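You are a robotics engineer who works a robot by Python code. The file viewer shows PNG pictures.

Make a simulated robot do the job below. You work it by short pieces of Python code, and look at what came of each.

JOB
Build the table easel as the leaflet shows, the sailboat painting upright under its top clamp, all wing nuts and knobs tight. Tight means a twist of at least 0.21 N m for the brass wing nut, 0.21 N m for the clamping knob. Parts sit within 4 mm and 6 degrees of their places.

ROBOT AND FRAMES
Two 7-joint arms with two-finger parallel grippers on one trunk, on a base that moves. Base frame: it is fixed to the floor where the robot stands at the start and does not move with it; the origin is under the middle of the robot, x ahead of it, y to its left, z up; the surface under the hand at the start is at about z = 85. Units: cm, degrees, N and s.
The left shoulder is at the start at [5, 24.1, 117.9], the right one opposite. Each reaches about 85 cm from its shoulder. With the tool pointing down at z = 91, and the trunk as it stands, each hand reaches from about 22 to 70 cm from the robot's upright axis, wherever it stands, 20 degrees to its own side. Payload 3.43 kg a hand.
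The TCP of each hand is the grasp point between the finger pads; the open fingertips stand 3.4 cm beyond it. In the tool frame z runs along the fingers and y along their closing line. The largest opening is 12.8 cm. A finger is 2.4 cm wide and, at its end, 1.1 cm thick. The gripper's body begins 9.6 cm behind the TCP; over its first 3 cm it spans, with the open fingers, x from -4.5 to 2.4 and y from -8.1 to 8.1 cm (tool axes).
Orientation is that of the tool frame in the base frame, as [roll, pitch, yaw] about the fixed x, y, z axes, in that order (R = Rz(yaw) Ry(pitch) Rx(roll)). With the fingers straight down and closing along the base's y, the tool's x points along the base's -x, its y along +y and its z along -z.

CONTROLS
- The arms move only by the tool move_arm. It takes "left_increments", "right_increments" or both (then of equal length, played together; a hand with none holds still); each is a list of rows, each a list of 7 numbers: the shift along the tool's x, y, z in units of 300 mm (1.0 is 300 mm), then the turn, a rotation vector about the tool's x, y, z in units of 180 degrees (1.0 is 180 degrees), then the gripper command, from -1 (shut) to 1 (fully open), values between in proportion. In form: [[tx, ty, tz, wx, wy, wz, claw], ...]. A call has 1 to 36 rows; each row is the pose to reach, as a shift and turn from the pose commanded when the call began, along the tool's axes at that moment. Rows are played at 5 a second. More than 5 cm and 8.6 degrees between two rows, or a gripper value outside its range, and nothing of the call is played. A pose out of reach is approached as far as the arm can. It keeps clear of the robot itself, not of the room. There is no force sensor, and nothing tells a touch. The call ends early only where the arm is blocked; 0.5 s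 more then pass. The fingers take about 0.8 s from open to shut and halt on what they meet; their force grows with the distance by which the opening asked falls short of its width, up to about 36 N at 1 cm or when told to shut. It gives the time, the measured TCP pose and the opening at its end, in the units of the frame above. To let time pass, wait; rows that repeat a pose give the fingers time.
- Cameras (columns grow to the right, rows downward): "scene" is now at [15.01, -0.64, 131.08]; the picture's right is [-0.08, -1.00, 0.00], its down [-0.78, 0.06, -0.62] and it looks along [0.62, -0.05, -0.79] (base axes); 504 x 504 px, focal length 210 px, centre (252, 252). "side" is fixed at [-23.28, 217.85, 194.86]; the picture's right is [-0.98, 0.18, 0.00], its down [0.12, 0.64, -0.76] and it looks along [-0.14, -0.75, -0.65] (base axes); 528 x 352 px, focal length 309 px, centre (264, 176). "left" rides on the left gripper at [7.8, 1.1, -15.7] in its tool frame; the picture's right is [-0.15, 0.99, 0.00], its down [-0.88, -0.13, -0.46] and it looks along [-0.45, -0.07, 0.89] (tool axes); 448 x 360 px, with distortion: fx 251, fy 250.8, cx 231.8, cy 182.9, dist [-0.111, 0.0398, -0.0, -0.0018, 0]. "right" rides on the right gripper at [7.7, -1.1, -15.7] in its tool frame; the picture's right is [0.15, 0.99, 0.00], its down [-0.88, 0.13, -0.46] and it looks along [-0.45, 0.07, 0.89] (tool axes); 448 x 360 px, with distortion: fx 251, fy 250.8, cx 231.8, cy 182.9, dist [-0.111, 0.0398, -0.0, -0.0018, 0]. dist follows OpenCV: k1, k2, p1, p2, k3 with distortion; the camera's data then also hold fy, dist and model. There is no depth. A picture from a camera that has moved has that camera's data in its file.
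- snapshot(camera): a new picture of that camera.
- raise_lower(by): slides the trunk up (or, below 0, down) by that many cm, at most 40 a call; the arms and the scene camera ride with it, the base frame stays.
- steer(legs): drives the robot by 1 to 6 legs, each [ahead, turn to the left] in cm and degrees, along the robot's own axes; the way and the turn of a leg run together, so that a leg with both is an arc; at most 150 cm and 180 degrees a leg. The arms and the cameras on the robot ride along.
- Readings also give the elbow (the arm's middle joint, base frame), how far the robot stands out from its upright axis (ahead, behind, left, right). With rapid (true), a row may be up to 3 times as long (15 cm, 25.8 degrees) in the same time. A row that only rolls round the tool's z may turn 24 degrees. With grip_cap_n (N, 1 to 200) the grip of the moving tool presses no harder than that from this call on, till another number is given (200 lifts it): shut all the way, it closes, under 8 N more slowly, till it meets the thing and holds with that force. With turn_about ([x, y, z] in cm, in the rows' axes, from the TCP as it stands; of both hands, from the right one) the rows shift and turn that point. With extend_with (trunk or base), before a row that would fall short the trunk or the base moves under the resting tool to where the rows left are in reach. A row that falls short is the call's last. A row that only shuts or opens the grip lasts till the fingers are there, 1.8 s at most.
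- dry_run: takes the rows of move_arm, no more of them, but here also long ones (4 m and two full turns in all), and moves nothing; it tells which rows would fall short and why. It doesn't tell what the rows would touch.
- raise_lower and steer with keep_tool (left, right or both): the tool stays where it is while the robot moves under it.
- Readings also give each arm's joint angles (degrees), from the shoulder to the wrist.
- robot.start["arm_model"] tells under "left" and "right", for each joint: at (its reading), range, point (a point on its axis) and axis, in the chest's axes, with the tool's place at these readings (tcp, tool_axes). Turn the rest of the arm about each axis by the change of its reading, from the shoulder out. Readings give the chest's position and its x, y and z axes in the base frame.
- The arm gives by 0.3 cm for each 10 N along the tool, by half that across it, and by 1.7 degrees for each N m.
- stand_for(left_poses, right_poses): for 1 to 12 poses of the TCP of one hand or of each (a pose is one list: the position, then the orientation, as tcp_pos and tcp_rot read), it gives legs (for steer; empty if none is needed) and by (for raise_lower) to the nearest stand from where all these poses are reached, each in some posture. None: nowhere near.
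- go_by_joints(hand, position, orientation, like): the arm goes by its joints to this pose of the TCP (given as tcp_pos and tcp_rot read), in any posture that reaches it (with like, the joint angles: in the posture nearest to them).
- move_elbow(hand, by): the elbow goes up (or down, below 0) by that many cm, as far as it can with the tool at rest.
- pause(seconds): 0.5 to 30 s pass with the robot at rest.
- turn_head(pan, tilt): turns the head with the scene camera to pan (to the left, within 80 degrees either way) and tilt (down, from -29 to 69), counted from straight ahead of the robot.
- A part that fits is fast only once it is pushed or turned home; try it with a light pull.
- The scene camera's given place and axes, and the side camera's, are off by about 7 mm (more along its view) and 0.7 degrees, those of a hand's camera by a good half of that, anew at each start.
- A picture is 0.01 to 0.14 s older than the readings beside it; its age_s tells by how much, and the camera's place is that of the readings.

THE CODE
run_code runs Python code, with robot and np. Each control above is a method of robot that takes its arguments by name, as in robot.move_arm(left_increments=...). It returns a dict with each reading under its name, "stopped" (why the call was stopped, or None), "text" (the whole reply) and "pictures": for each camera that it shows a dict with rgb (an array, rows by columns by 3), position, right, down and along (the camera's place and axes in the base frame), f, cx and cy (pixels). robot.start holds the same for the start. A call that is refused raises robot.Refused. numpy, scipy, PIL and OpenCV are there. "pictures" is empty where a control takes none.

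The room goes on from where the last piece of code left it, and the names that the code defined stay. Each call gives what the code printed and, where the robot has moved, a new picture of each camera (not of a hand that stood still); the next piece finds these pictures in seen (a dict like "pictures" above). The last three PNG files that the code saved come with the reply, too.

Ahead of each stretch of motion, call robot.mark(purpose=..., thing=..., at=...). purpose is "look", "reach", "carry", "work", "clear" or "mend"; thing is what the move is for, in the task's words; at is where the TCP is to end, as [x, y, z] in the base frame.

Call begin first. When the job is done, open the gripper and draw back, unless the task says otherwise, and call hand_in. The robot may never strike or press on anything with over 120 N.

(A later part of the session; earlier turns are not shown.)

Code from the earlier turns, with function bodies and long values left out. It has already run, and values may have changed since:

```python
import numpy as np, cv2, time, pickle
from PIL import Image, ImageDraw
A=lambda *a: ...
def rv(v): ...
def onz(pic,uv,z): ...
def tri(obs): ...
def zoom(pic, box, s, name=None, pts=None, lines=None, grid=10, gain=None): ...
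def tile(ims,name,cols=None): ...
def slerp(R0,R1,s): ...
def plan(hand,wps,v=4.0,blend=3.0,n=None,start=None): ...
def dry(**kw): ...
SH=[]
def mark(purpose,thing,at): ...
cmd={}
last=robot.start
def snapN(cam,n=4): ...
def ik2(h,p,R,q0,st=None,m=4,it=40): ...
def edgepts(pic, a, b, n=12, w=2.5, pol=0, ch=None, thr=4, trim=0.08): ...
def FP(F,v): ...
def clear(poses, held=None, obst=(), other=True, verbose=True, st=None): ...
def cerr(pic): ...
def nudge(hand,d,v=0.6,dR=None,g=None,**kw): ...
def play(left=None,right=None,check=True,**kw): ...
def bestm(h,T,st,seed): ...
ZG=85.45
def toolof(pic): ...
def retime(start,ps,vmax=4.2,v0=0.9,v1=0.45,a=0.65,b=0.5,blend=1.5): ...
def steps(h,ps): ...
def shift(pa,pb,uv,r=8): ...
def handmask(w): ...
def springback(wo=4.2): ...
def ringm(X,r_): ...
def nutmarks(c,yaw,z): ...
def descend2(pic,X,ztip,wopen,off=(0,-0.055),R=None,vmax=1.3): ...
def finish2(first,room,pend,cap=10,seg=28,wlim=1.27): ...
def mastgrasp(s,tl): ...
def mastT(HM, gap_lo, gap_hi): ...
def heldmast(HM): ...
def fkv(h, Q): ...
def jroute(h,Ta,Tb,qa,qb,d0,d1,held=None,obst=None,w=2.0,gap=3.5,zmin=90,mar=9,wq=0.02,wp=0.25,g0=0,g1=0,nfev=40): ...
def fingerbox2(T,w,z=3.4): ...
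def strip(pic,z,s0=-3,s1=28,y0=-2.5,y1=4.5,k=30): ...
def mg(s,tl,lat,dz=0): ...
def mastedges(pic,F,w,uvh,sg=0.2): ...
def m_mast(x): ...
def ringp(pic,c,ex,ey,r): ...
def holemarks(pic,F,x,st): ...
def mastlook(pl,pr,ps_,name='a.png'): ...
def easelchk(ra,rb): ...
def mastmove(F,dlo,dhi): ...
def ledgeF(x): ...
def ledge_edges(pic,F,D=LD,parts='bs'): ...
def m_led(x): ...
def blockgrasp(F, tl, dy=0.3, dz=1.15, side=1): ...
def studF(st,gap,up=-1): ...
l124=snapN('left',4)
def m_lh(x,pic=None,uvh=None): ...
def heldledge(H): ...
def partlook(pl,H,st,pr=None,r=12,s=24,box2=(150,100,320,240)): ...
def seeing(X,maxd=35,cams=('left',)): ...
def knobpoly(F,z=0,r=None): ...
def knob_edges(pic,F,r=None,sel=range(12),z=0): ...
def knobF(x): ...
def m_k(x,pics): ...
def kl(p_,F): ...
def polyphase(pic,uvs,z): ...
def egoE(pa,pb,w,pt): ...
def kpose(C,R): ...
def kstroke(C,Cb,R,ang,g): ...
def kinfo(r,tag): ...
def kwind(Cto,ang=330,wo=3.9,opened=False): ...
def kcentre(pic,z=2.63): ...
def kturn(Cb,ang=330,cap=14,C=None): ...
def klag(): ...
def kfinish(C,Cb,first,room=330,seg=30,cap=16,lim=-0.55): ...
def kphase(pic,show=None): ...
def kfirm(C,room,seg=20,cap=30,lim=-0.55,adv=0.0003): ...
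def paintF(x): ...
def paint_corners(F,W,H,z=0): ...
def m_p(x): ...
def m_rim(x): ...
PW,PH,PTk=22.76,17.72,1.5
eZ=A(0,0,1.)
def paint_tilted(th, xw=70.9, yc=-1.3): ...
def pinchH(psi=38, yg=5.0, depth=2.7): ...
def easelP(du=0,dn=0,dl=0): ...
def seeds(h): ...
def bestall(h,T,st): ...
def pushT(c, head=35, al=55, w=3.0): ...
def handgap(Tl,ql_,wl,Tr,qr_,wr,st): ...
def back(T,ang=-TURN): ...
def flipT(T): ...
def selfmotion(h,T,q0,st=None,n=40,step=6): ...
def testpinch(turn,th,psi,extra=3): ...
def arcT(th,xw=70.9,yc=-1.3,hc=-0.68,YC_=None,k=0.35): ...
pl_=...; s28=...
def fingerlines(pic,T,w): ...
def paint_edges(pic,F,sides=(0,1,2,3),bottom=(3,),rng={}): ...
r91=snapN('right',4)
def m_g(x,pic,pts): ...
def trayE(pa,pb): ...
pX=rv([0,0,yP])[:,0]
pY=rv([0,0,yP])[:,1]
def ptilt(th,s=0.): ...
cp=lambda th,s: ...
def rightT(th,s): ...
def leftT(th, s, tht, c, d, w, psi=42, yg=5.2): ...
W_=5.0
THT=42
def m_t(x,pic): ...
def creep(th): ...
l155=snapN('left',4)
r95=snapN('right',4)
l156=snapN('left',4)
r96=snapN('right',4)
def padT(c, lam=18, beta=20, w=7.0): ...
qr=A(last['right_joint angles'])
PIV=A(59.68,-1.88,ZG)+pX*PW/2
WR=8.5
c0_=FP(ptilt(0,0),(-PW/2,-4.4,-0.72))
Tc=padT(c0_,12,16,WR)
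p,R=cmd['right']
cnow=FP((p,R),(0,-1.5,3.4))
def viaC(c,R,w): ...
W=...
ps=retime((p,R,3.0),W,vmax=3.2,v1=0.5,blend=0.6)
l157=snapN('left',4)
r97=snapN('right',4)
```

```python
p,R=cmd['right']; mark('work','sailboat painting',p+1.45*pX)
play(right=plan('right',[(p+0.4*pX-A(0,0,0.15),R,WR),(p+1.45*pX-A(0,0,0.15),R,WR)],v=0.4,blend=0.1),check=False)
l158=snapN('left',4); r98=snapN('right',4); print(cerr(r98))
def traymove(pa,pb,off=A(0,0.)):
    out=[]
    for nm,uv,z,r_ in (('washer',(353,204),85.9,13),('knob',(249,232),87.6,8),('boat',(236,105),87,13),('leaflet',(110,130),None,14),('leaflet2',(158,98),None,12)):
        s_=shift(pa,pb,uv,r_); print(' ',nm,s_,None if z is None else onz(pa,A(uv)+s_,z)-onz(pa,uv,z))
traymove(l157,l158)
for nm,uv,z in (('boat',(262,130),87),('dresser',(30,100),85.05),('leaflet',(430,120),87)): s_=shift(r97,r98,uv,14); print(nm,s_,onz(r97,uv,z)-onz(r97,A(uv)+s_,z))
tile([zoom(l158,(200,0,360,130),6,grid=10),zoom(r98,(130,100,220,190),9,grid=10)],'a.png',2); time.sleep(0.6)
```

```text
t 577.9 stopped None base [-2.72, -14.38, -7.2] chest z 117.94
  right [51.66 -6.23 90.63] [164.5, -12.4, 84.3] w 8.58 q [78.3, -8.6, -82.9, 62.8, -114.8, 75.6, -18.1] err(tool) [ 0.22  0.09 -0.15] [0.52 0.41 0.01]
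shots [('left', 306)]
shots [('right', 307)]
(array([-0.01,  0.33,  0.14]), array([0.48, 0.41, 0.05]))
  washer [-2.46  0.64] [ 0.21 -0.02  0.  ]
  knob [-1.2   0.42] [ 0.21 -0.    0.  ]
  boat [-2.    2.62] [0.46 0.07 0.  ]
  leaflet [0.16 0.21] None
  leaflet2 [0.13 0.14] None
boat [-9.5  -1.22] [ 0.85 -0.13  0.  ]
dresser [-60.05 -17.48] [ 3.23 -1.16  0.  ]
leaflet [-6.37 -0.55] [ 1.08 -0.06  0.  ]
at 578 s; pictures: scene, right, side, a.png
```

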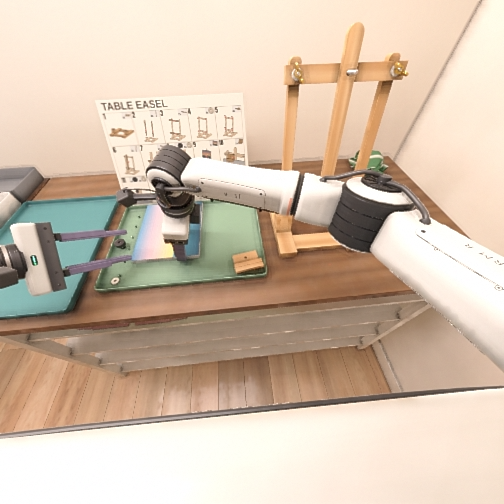

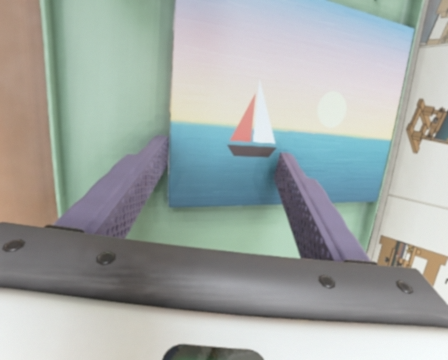

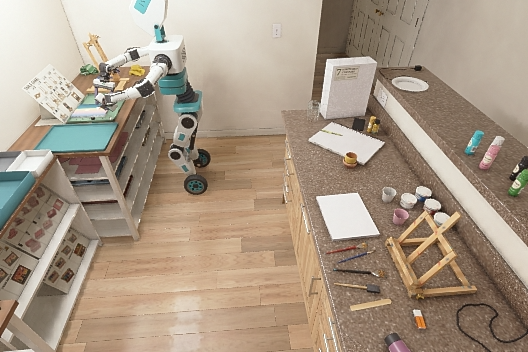

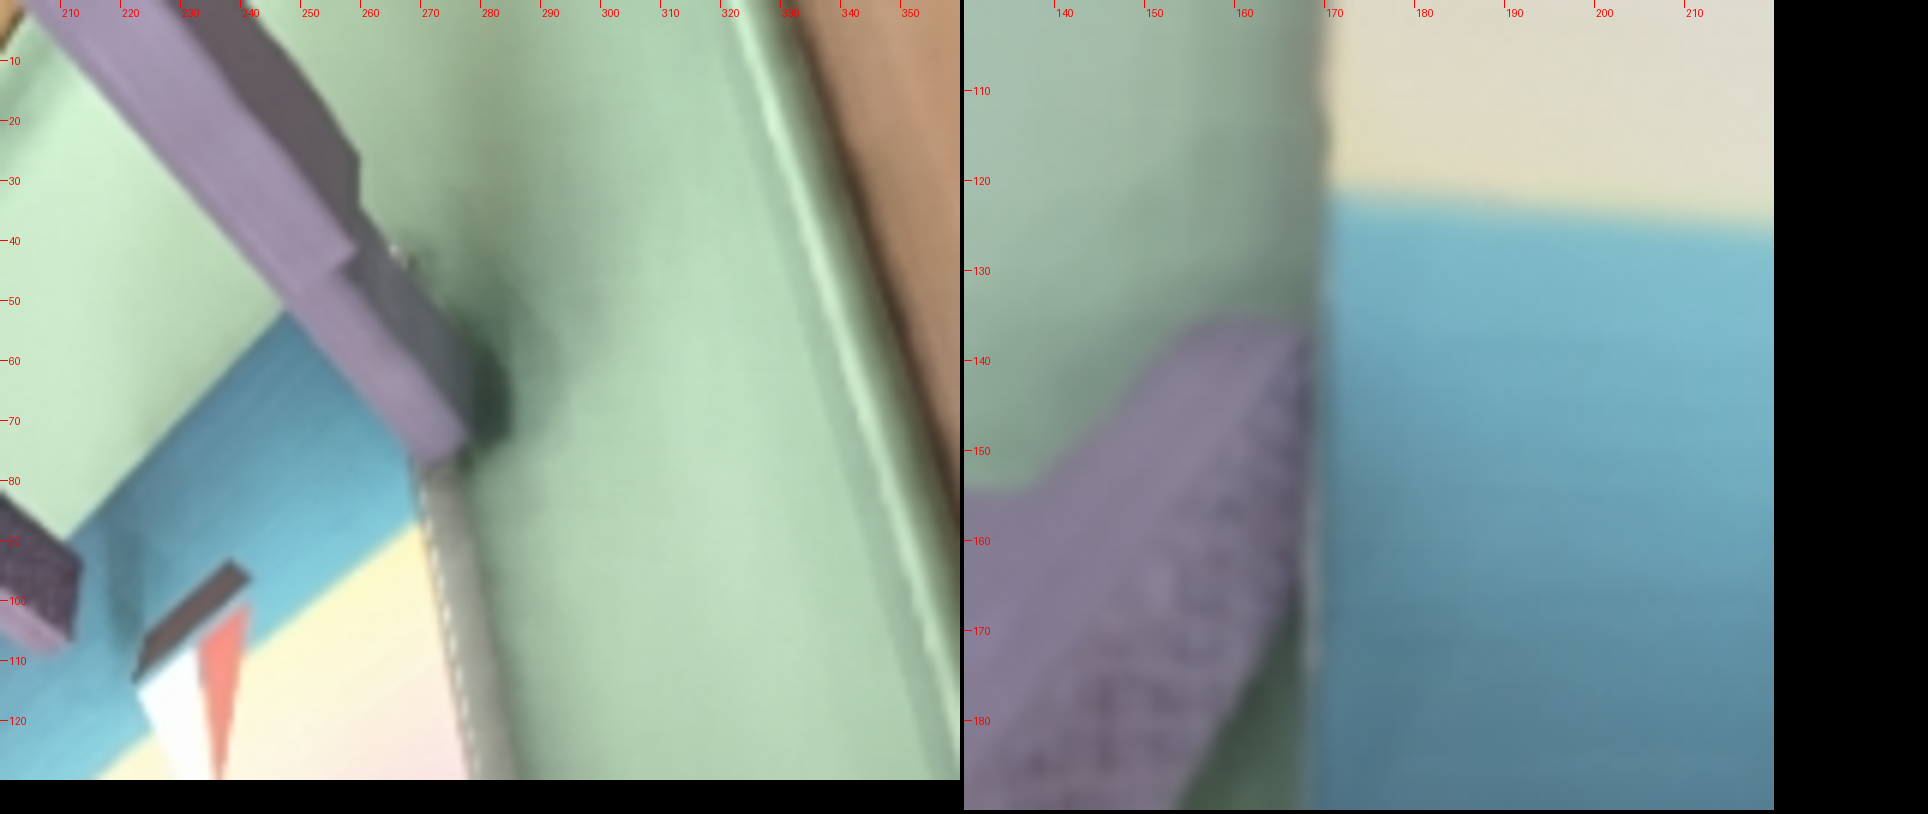

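```python
s30=snapN('scene',4); print('clamp since the start',onz(s30,A(247,263)+shift(s28,s30,(247,263),10),87.4)-onz(s28,(247,263),87.4))
p,R=cmd['right']; rows=[(p+pX*a+eZ*b,R,WR) for a,b in ((0.08,0.03),(0.17,0.18),(0.26,0.42),(0.35,0.7),(0.44,0.98),(0.52,1.2))]
mark('work','sailboat painting',rows[-1][0]); play(right=rows,check=False)
l159=snapN('left',4); r99=snapN('right',4); print(cerr(r99)); traymove(l158,l159)
tile([zoom(l158,(200,20,360,180),5,grid=10),zoom(l159,(200,20,360,180),5,grid=10)],'a.png',2); time.sleep(0.6)
```

```text
shots [('scene', 308)]
clamp since the start [0.54 0.06 0.  ]
t 579.4 stopped None base [-2.72, -14.38, -7.2] chest z 117.94
  right [52.38 -6.41 91.68] [164.1, -12.3, 84.1] w 8.56 q [79.5, -8.9, -82.2, 61.9, -114.2, 76.3, -18.9] err(tool) [0.09 0.26 0.03] [0.08 0.26 0.18]
shots [('left', 309)]
shots [('right', 310)]
(array([0.09, 0.11, 0.1 ]), array([0.11, 0.25, 0.07]))
  washer [-0.54 -0.01] [ 0.04 -0.01  0.  ]
  knob [-0.25  0.04] [ 0.04 -0.01  0.  ]
  boat [-0.14  0.41] [0.04 0.03 0.  ]
  leaflet [-0.04 -0.17] None
  leaflet2 [-0.09 -0.12] None
at 579 s; pictures: scene, right, side, a.png
```

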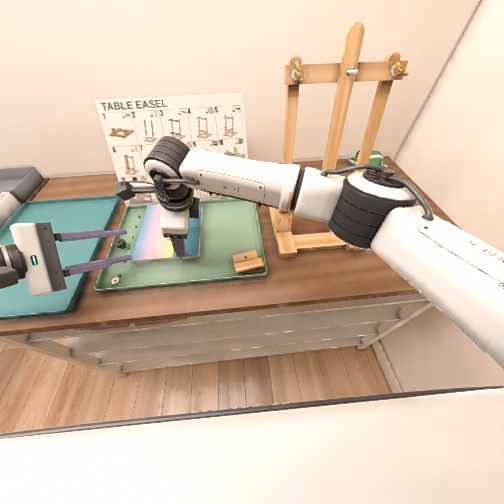

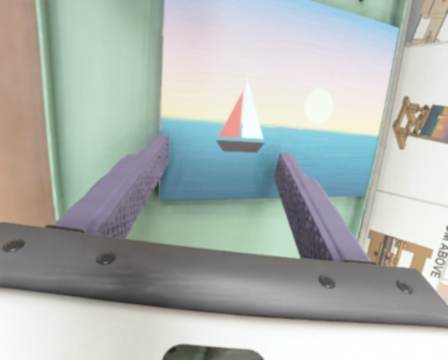

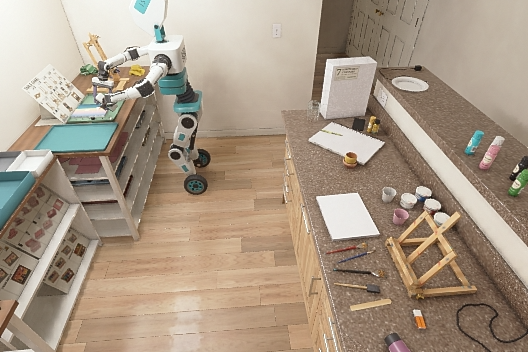

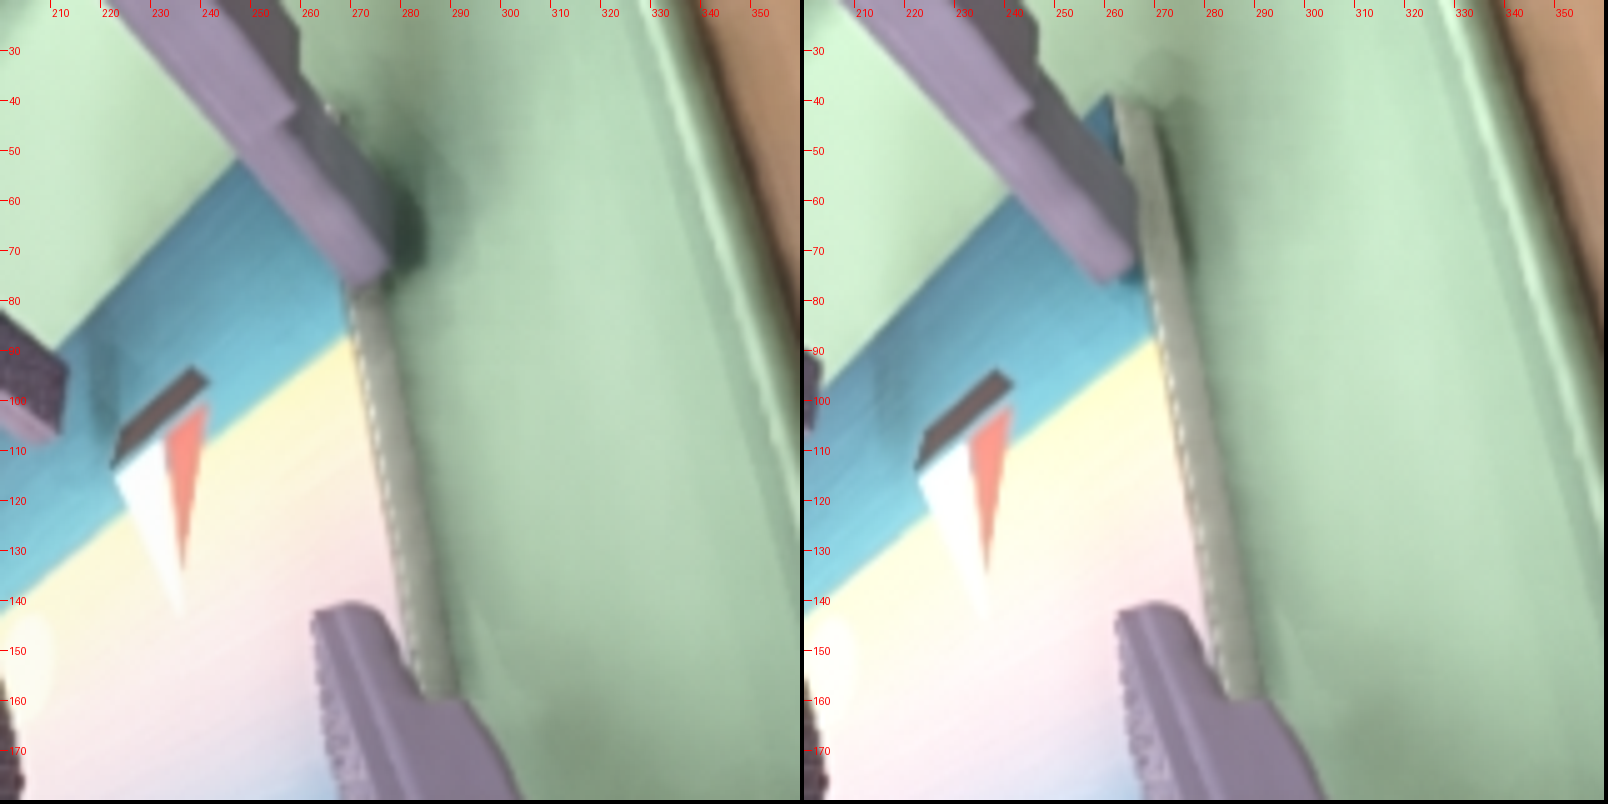

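```python
tile([zoom(l159,(165,120,285,250),7,grid=10),zoom(l159,(160,20,290,140),7,grid=10)],'a.png',2); time.sleep(0.3)
tile([zoom(r99,(330,0,448,120),7,grid=10),zoom(r99,(320,140,440,260),7,grid=10)],'b.png',2); time.sleep(0.3)
tile([zoom(r96,(290,60,400,200),6,grid=10),zoom(r91,(290,100,400,240),6,grid=10)],'c.png',2); time.sleep(0.5)
for a_,b2 in ((l155,l156),(l156,l157),(l157,l158),(l158,l159)): print(a_['id'],b2['id'],'boat',shift(a_,b2,(233,116),11),'sun',shift(a_,b2,(205,152),9),'washer',shift(a_,b2,(353,204),13))
```

```text
300 302 boat [-0.55  1.38] sun [-0.02  0.08] washer [-1.37 -0.17]
302 304 boat [ 0.29 -0.19] sun [-0.05  0.07] washer [-0.03 -0.06]
304 306 boat [-1.9   2.49] sun [0.05 0.04] washer [-2.46  0.64]
306 309 boat [0.05 0.09] sun [-0.06  0.17] washer [-0.54 -0.01]
at 579 s; pictures: a.png, b.png, c.png
```

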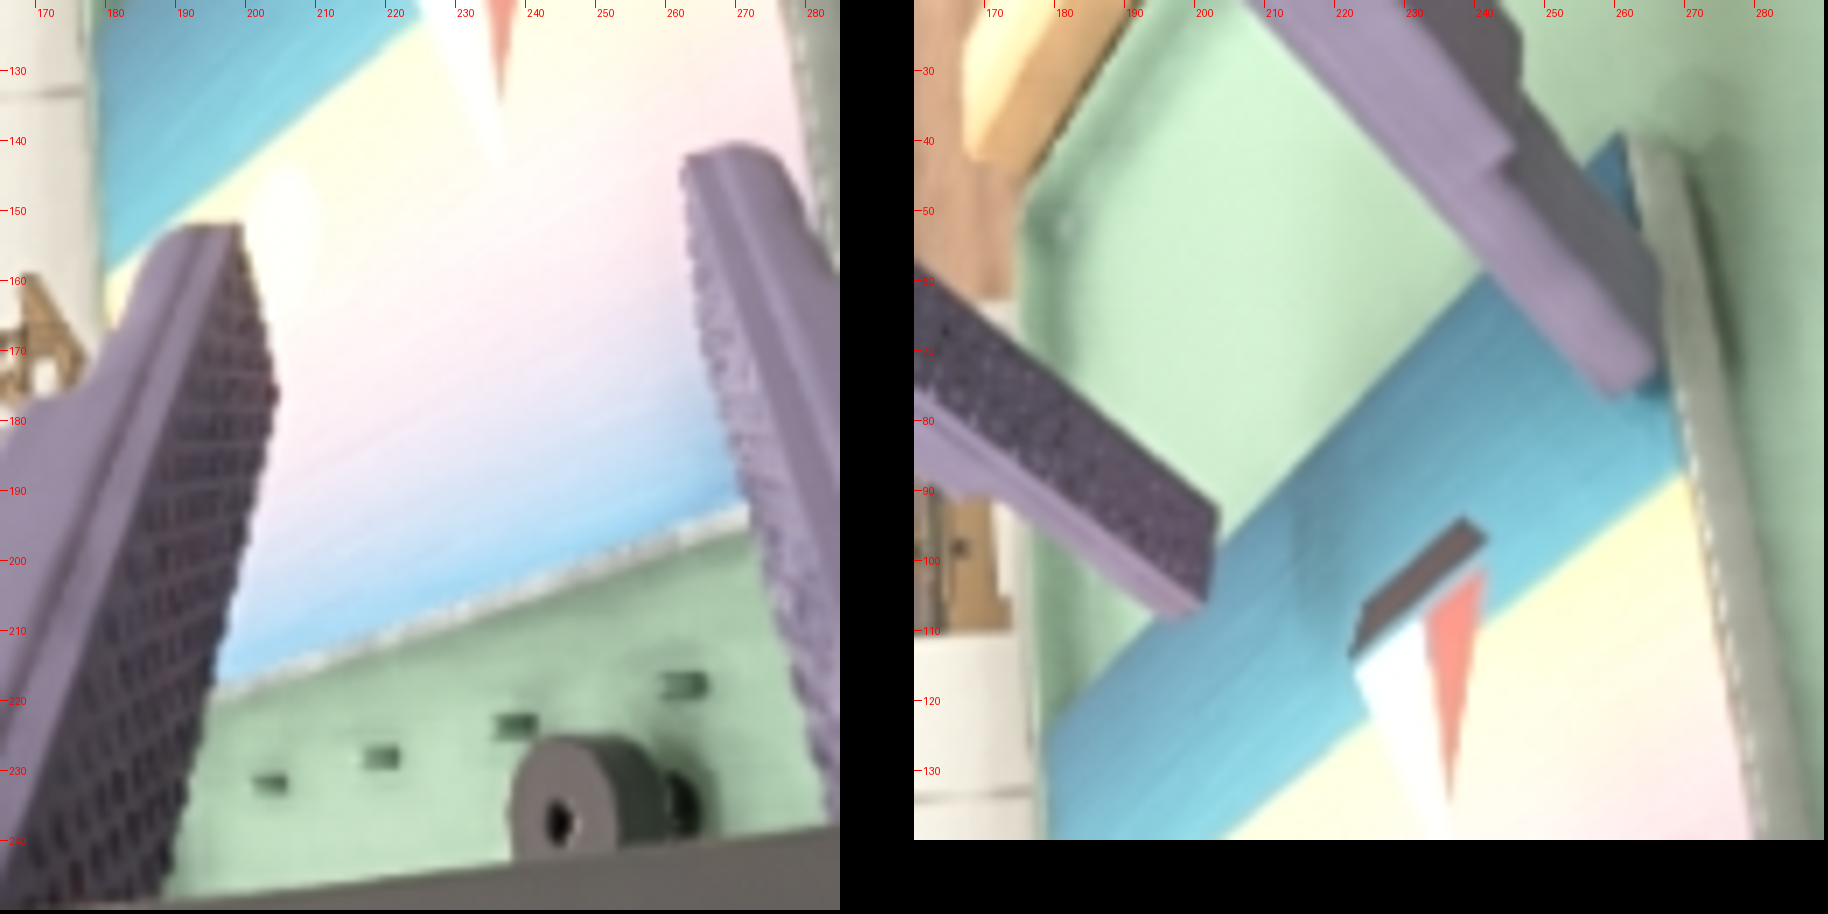

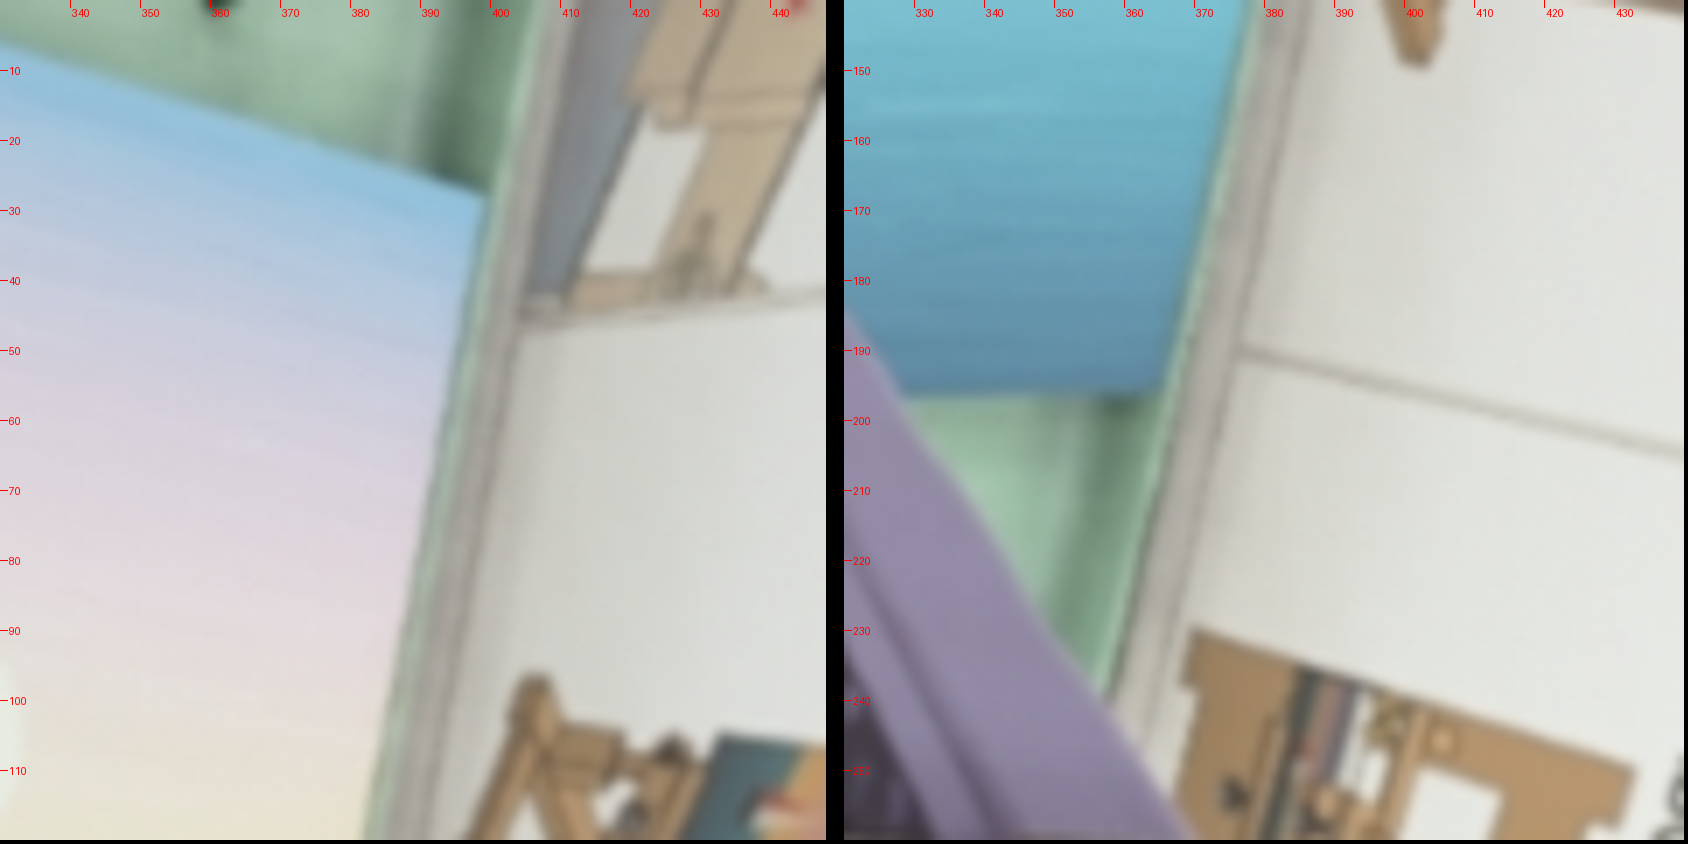

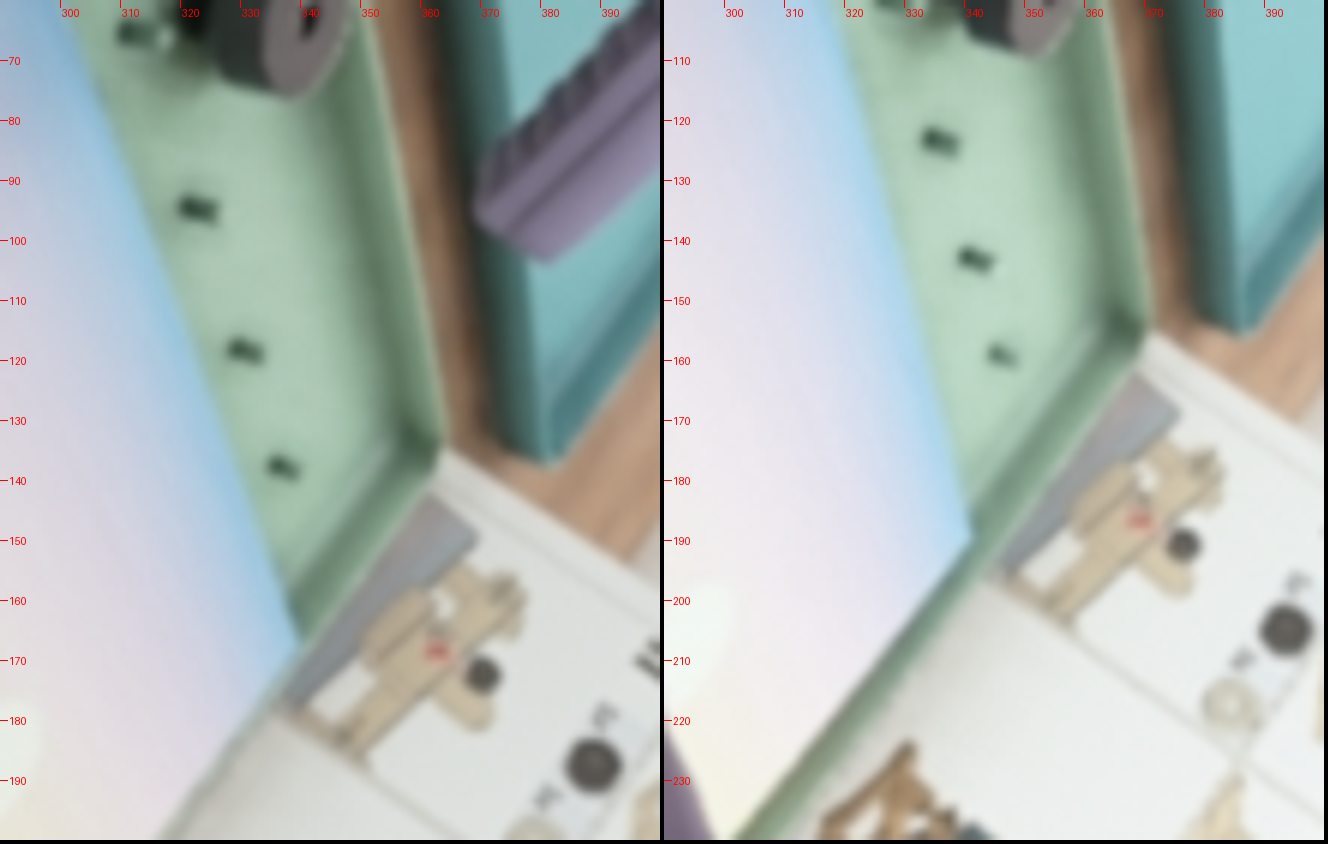

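```python
s31=snapN('scene',6); print('clamp, last lift',onz(s31,A(247,263)+shift(s30,s31,(247,263),10),87.4)-onz(s30,(247,263),87.4), shift(s30,s31,(247,263),10),shift(s30,s31,(286,245),10))
def rimx(pic,y0,y1,x0):
    f=lambda y,dx: A(x0+dx+0.1*y,y,87.07); e=edgepts(pic,f(y0,0),f(y1,0),n=12,w=5,pol=0,ch=lambda im: im[...,1]-im[...,0])
    P=np.array([onz(pic,k[1],87.07) for k in e]); return round(float(np.median(P[:,0]-0.1*P[:,1])),2)
def prof(pic,uv0,uv1,n=200):
    u=np.linspace(uv0,uv1,n)-0.5; return cv2.remap(cv2.GaussianBlur(pic['rgb'],(0,0),0.7),u[None,:,0].astype(np.float32),u[None,:,1].astype(np.float32),cv2.INTER_CUBIC)[0].astype(float)
def dshift(pa,pb,uv0,uv1,z):
    A_=np.diff(prof(pa,uv0,uv1),axis=0); B_=np.diff(prof(pb,uv0,uv1),axis=0); c=[(np.roll(A_,k,0)[40:-40]*B_[40:-40]).sum() for k in range(-30,31)]; k=np.argmax(c)-30
    m=(A(uv0)+A(uv1))/2; d=(A(uv1)-A(uv0))*k/199; return round(float((onz(pa,m+d,z)-onz(pa,m,z))@pX),2)
for a_,b2 in ((l155,l156),(l156,l157),(l157,l158),(l158,l159)):
    print(a_['id'],b2['id'],'near rim at',[(round(onz(a_,(u_,v_),87)[1]),dshift(a_,b2,(u_-15,v_),(u_+15,v_),87.07)) for u_,v_ in ((330,10),(350,80),(377,170))],'painting near edge',[(round(onz(a_,(u_,v_),87)[1]),dshift(a_,b2,(u_-13,v_),(u_+13,v_),86.5)) for u_,v_ in ((278,100),(285,132))])
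```

```text
shots [('scene', 311)]
clamp, last lift [ 0.08 -0.01  0.  ] [ 0.01 -0.24] [ 0.01 -0.  ]
300 302 near rim at [(-4, 0.16), (3, 0.14), (10, 0.13)] painting near edge [(0, 0.14), (3, 0.11)]
302 304 near rim at [(-4, 0.0), (3, 0.0), (10, 0.0)] painting near edge [(0, -0.12), (3, -0.13)]
304 306 near rim at [(-4, 0.24), (3, 0.22), (10, 0.26)] painting near edge [(0, 0.51), (3, 0.49)]
306 309 near rim at [(-4, 0.07), (3, 0.07), (10, 0.06)] painting near edge [(0, 0.0), (3, 0.0)]
at 579 s; pictures: none, as the robot has not moved
```

```python
p,R=cmd['right']; cnow=FP((p,R),(0,-WR/2,3.4)); cc=cnow-0.52*pX-1.2*eZ   # the pad edge at the last press
WR2=11.5; R2_=padT(cc,9,12,WR2)[1]; cl_=cc-0.33*eZ
W=[viaC(cnow-0.5*pX+0.4*eZ,slerp(R,R2_,0.4),9.7),viaC(cnow-1.5*pX+0.2*eZ,R2_,WR2),viaC(cl_-0.9*pX,R2_,WR2),viaC(cl_-0.3*pX,R2_,WR2)]
ps=retime((p,R,WR),W,vmax=1.2,v0=0.5,v1=0.35,blend=0.3); print(len(ps),steps('right',ps),[round(FP(ps[-1][:2],v)[2]-ZG,2) for v in ((1.2,-WR2/2,3.4),(-1.2,-WR2/2,3.4),(-1.2,-WR2/2-1.1,3.4),(-1.2,WR2/2,3.4))])
mark('mend','sailboat painting',ps[-1][0]); play(right=ps)
l160=snapN('left',4); r100=snapN('right',4); print(cerr(r100))
def track2(a_,b2): print('  tray',[dshift(a_,b2,(u_-15,v_),(u_+15,v_),87.07) for u_,v_ in ((330,10),(350,80),(377,170))],'boat px',shift(a_,b2,(232,118),11))
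track2(l159,l160)
tile([zoom(l160,(240,25,310,105),11,grid=5),zoom(r100,(120,110,200,190),11,grid=5)],'a.png',2); time.sleep(0.6)
```

```text
7 (np.float64(0.8192683915132257), np.float64(2.070450188915551)) [np.float64(0.49), np.float64(0.11), np.float64(-0.11), np.float64(2.47)]
t 581.6 stopped None base [-2.72, -14.37, -7.2] chest z 117.94
  right [53.23 -6.24 90.43] [168.3, -9.3, 84.0] w 11.55 q [79.7, -15.0, -81.9, 48.1, -110.5, 77.6, -27.4] err(tool) [ 0.15  0.17 -0.16] [0.27 0.25 0.25]
shots [('left', 312)]
shots [('right', 313)]
(array([ 0.03,  0.13, -0.03]), array([0.34, 0.28, 0.19]))
  tray [0.0, 0.0, 0.01] boat px [0.57 0.04]
at 582 s; pictures: scene, right, side, a.png
```

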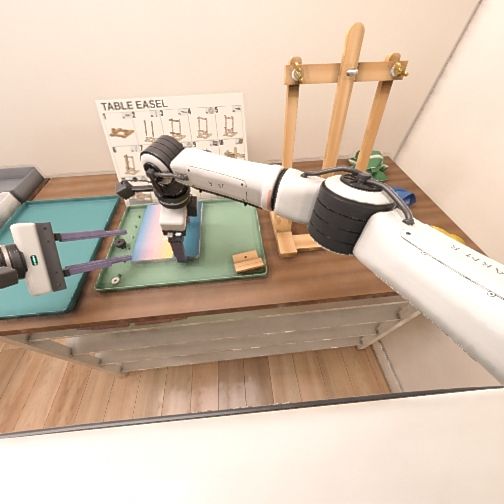

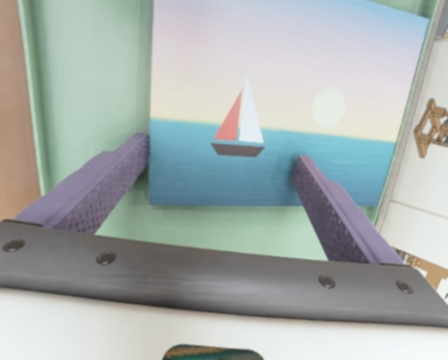

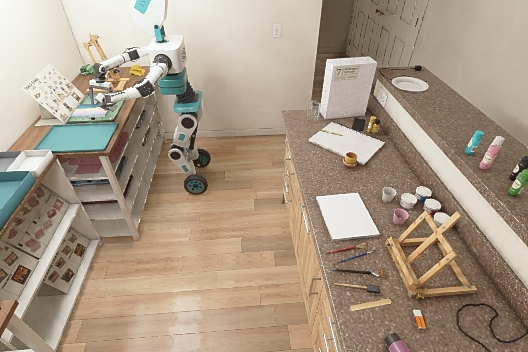

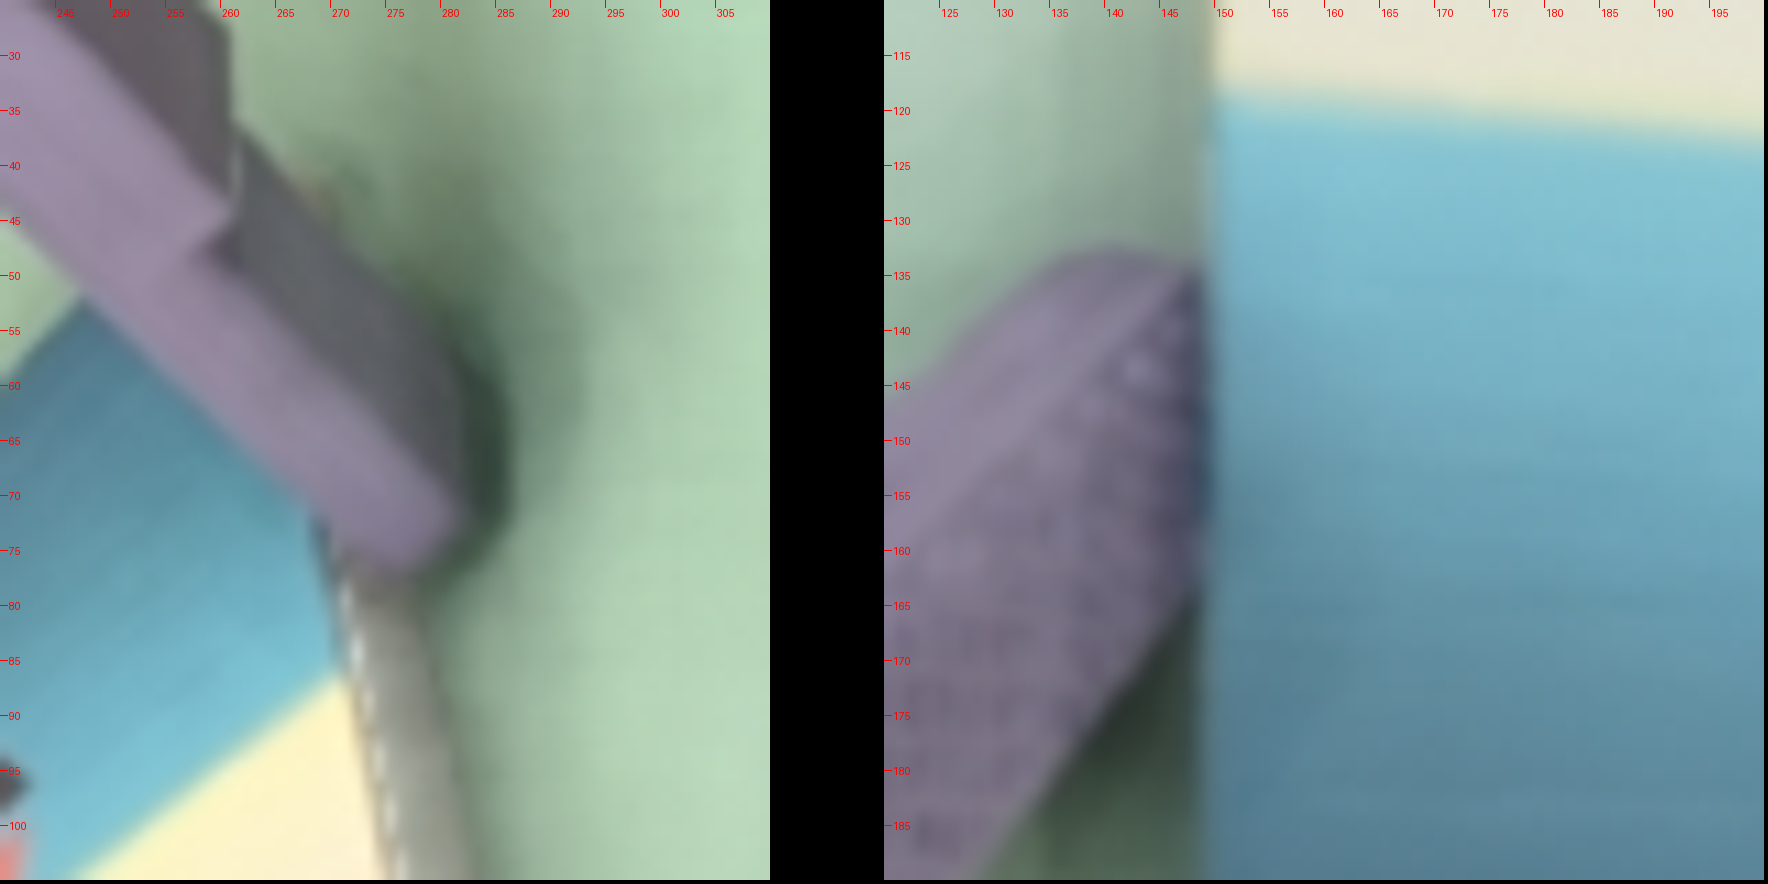

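```python
import inspect
l161=snapN('left'); r101=snapN('right'); s32=snapN('scene')
Image.fromarray(l161['rgb']).resize((896,720),Image.BICUBIC).save('a.png')
Image.fromarray(r101['rgb']).resize((896,720),Image.BICUBIC).save('b.png')
Image.fromarray(s32['rgb']).resize((1008,1008),Image.BICUBIC).save('c.png')
time.sleep(0.4)
```

```text
shots [('left', 314)]
shots [('right', 315)]
shots [('scene', 316)]
at 582 s; pictures: a.png, b.png, c.png
```

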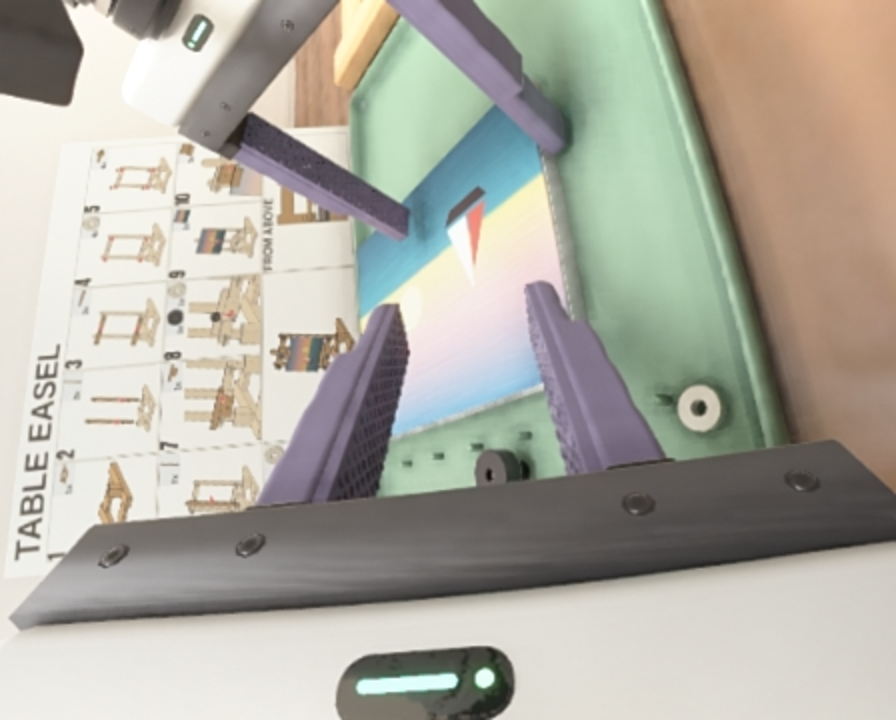

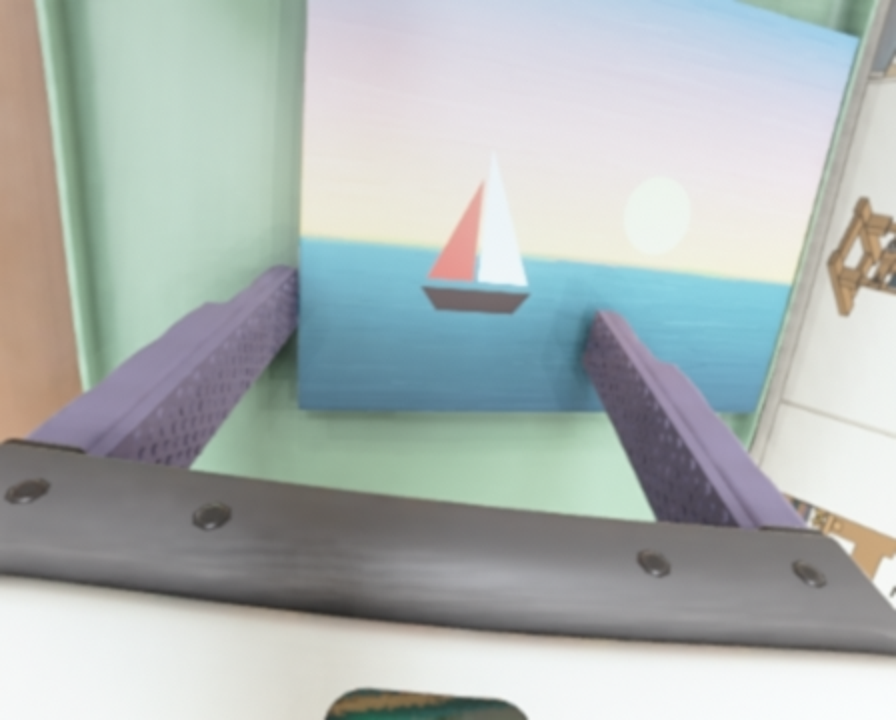

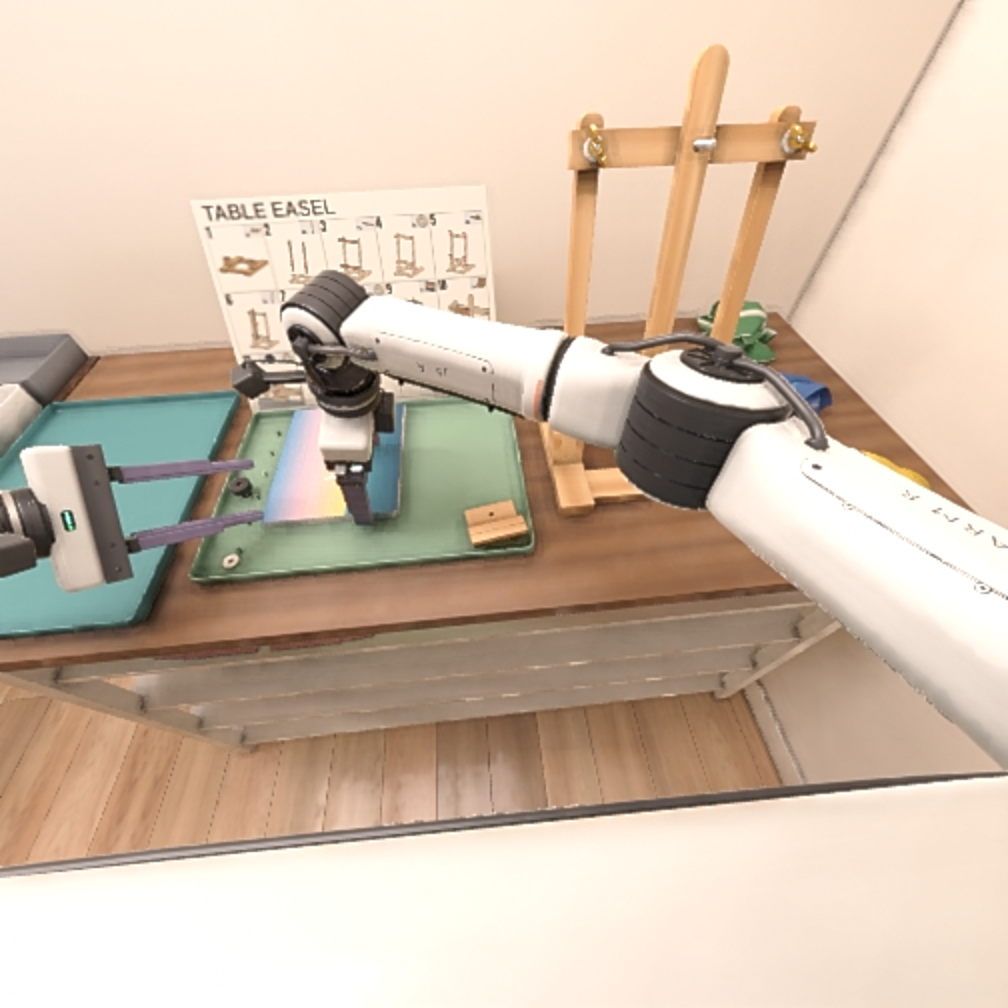

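```python
print(cmd['right'][0], WR2)
c_=cmd['right'][0]+cmd['right'][1]@A(0,-WR2/2,3.4); print('pad tip mid',c_, 'side face at',(PIV-pX*PW), ((c_-(PIV-pX*PW))@pX))
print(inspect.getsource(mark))
mark('work','the sailboat painting',cmd['right'][0]+pX*0.4)
r=nudge('right',pX*0.4,v=0.3)
l162=snapN('left'); r102=snapN('right')
track2(l161,l162)
tile([zoom(l161,(240,25,310,105),7),zoom(l162,(240,25,310,105),7)],'a.png')
tile([zoom(r101,(110,110,190,190),6),zoom(r102,(110,110,190,190),6)],'b.png')
print(last['right_tcp_pos'],cmd['right'][0],last['right_gripper_width'], shift(r101,r102,(240,135),11))
time.sleep(0.4)
```

```text
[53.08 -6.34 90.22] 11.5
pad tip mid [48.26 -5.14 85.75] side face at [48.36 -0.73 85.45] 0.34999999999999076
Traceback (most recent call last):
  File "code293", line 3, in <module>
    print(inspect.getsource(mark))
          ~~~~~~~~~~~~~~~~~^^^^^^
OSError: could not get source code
at 582 s; pictures: none, as the robot has not moved
```

```python
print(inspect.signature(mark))
robot.mark(purpose='work',thing='the sailboat painting',at=[float(v) for v in cmd['right'][0]+pX*0.4])
r=nudge('right',pX*0.4,v=0.3)
l162=snapN('left'); r102=snapN('right')
track2(l161,l162)
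tile([zoom(l161,(240,25,310,105),7),zoom(l162,(240,25,310,105),7)],'a.png')
tile([zoom(r101,(110,110,190,190),6),zoom(r102,(110,110,190,190),6)],'b.png')
print(last['right_tcp_pos'],cmd['right'][0],last['right_gripper_width'], shift(r101,r102,(240,135),11))
time.sleep(0.4)
```

```text
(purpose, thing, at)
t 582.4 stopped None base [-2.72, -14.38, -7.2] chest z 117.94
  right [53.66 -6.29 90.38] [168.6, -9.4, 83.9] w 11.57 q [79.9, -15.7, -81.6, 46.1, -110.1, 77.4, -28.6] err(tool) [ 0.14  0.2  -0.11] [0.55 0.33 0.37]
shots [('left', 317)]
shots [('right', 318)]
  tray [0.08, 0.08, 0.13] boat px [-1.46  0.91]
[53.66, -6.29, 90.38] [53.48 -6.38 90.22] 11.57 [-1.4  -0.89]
at 582 s; pictures: scene, right, side, a.png, b.png
```

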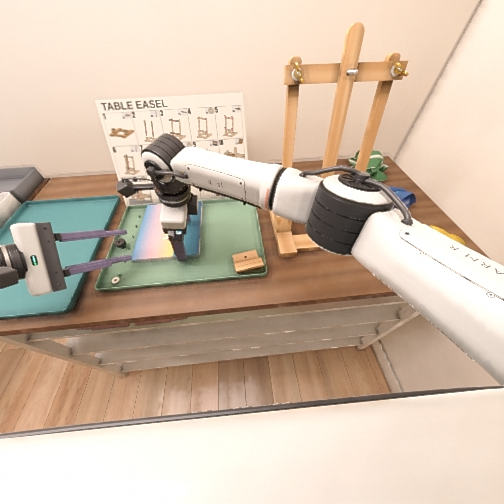

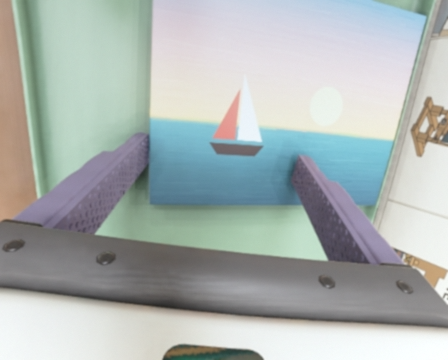

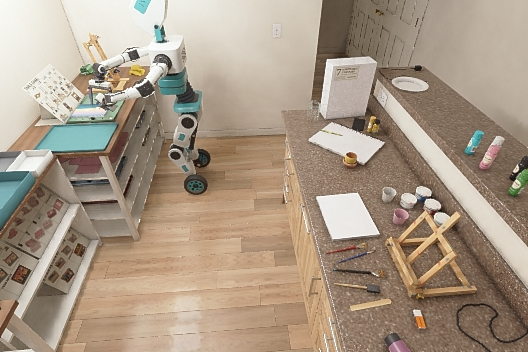

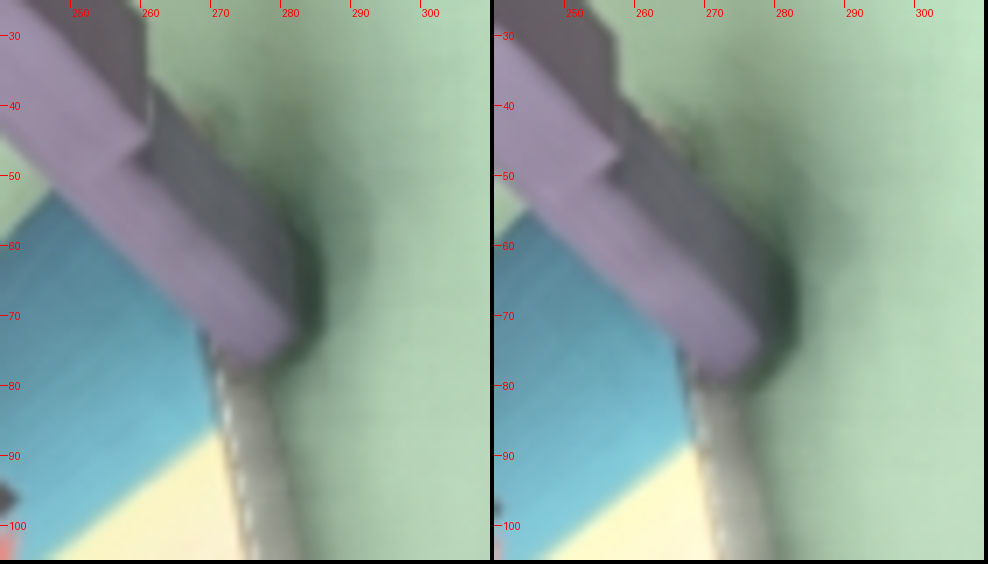

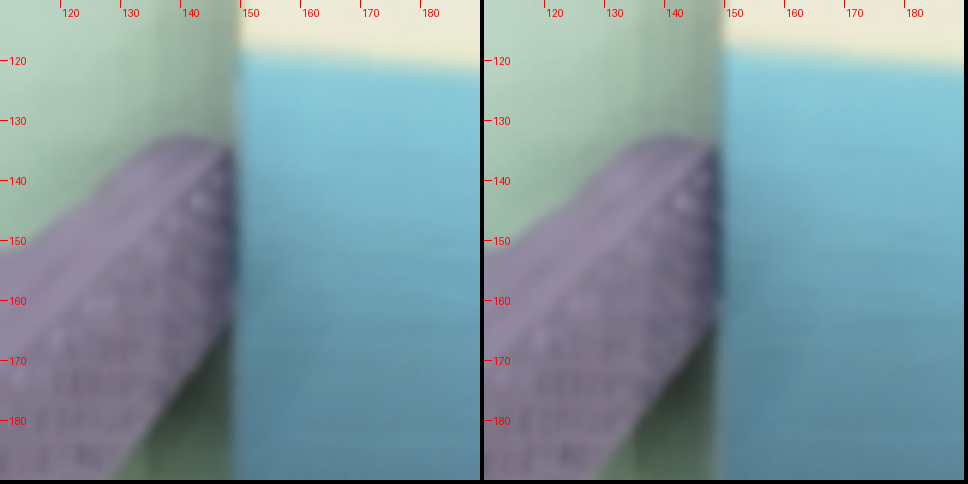

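```python
d=pX*0.2+eZ*0.3
print(dry(right=plan('right',[(cmd['right'][0]+d,cmd['right'][1],None)],v=0.3)) if False else '')
robot.mark(purpose='work',thing='the sailboat painting',at=[float(v) for v in cmd['right'][0]+d])
r=nudge('right',d,v=0.2)
l163=snapN('left'); r103=snapN('right')
track2(l162,l163)
tile([zoom(l162,(240,25,310,105),7),zoom(l163,(240,25,310,105),7)],'a.png')
tile([zoom(r102,(110,110,190,190),6),zoom(r103,(110,110,190,190),6)],'b.png')
print(last['right_tcp_pos'],cmd['right'][0],last['right_gripper_width'], shift(r102,r103,(240,135),11))
time.sleep(0.4)
```

```text
t 583.5 stopped None base [-2.72, -14.38, -7.2] chest z 117.94
  right [54.01 -6.25 90.62] [168.2, -9.2, 84.0] w 11.54 q [80.2, -16.3, -81.5, 44.8, -110.1, 77.3, -29.3] err(tool) [ 0.2   0.32 -0.01] [0.17 0.15 0.23]
shots [('left', 319)]
shots [('right', 320)]
  tray [0.01, 0.07, 0.0] boat px [-1.31  1.46]
[54.01, -6.25, 90.62] [53.68 -6.4  90.52] 11.54 [-0.36 -0.63]
at 584 s; pictures: scene, right, side, a.png, b.png
```

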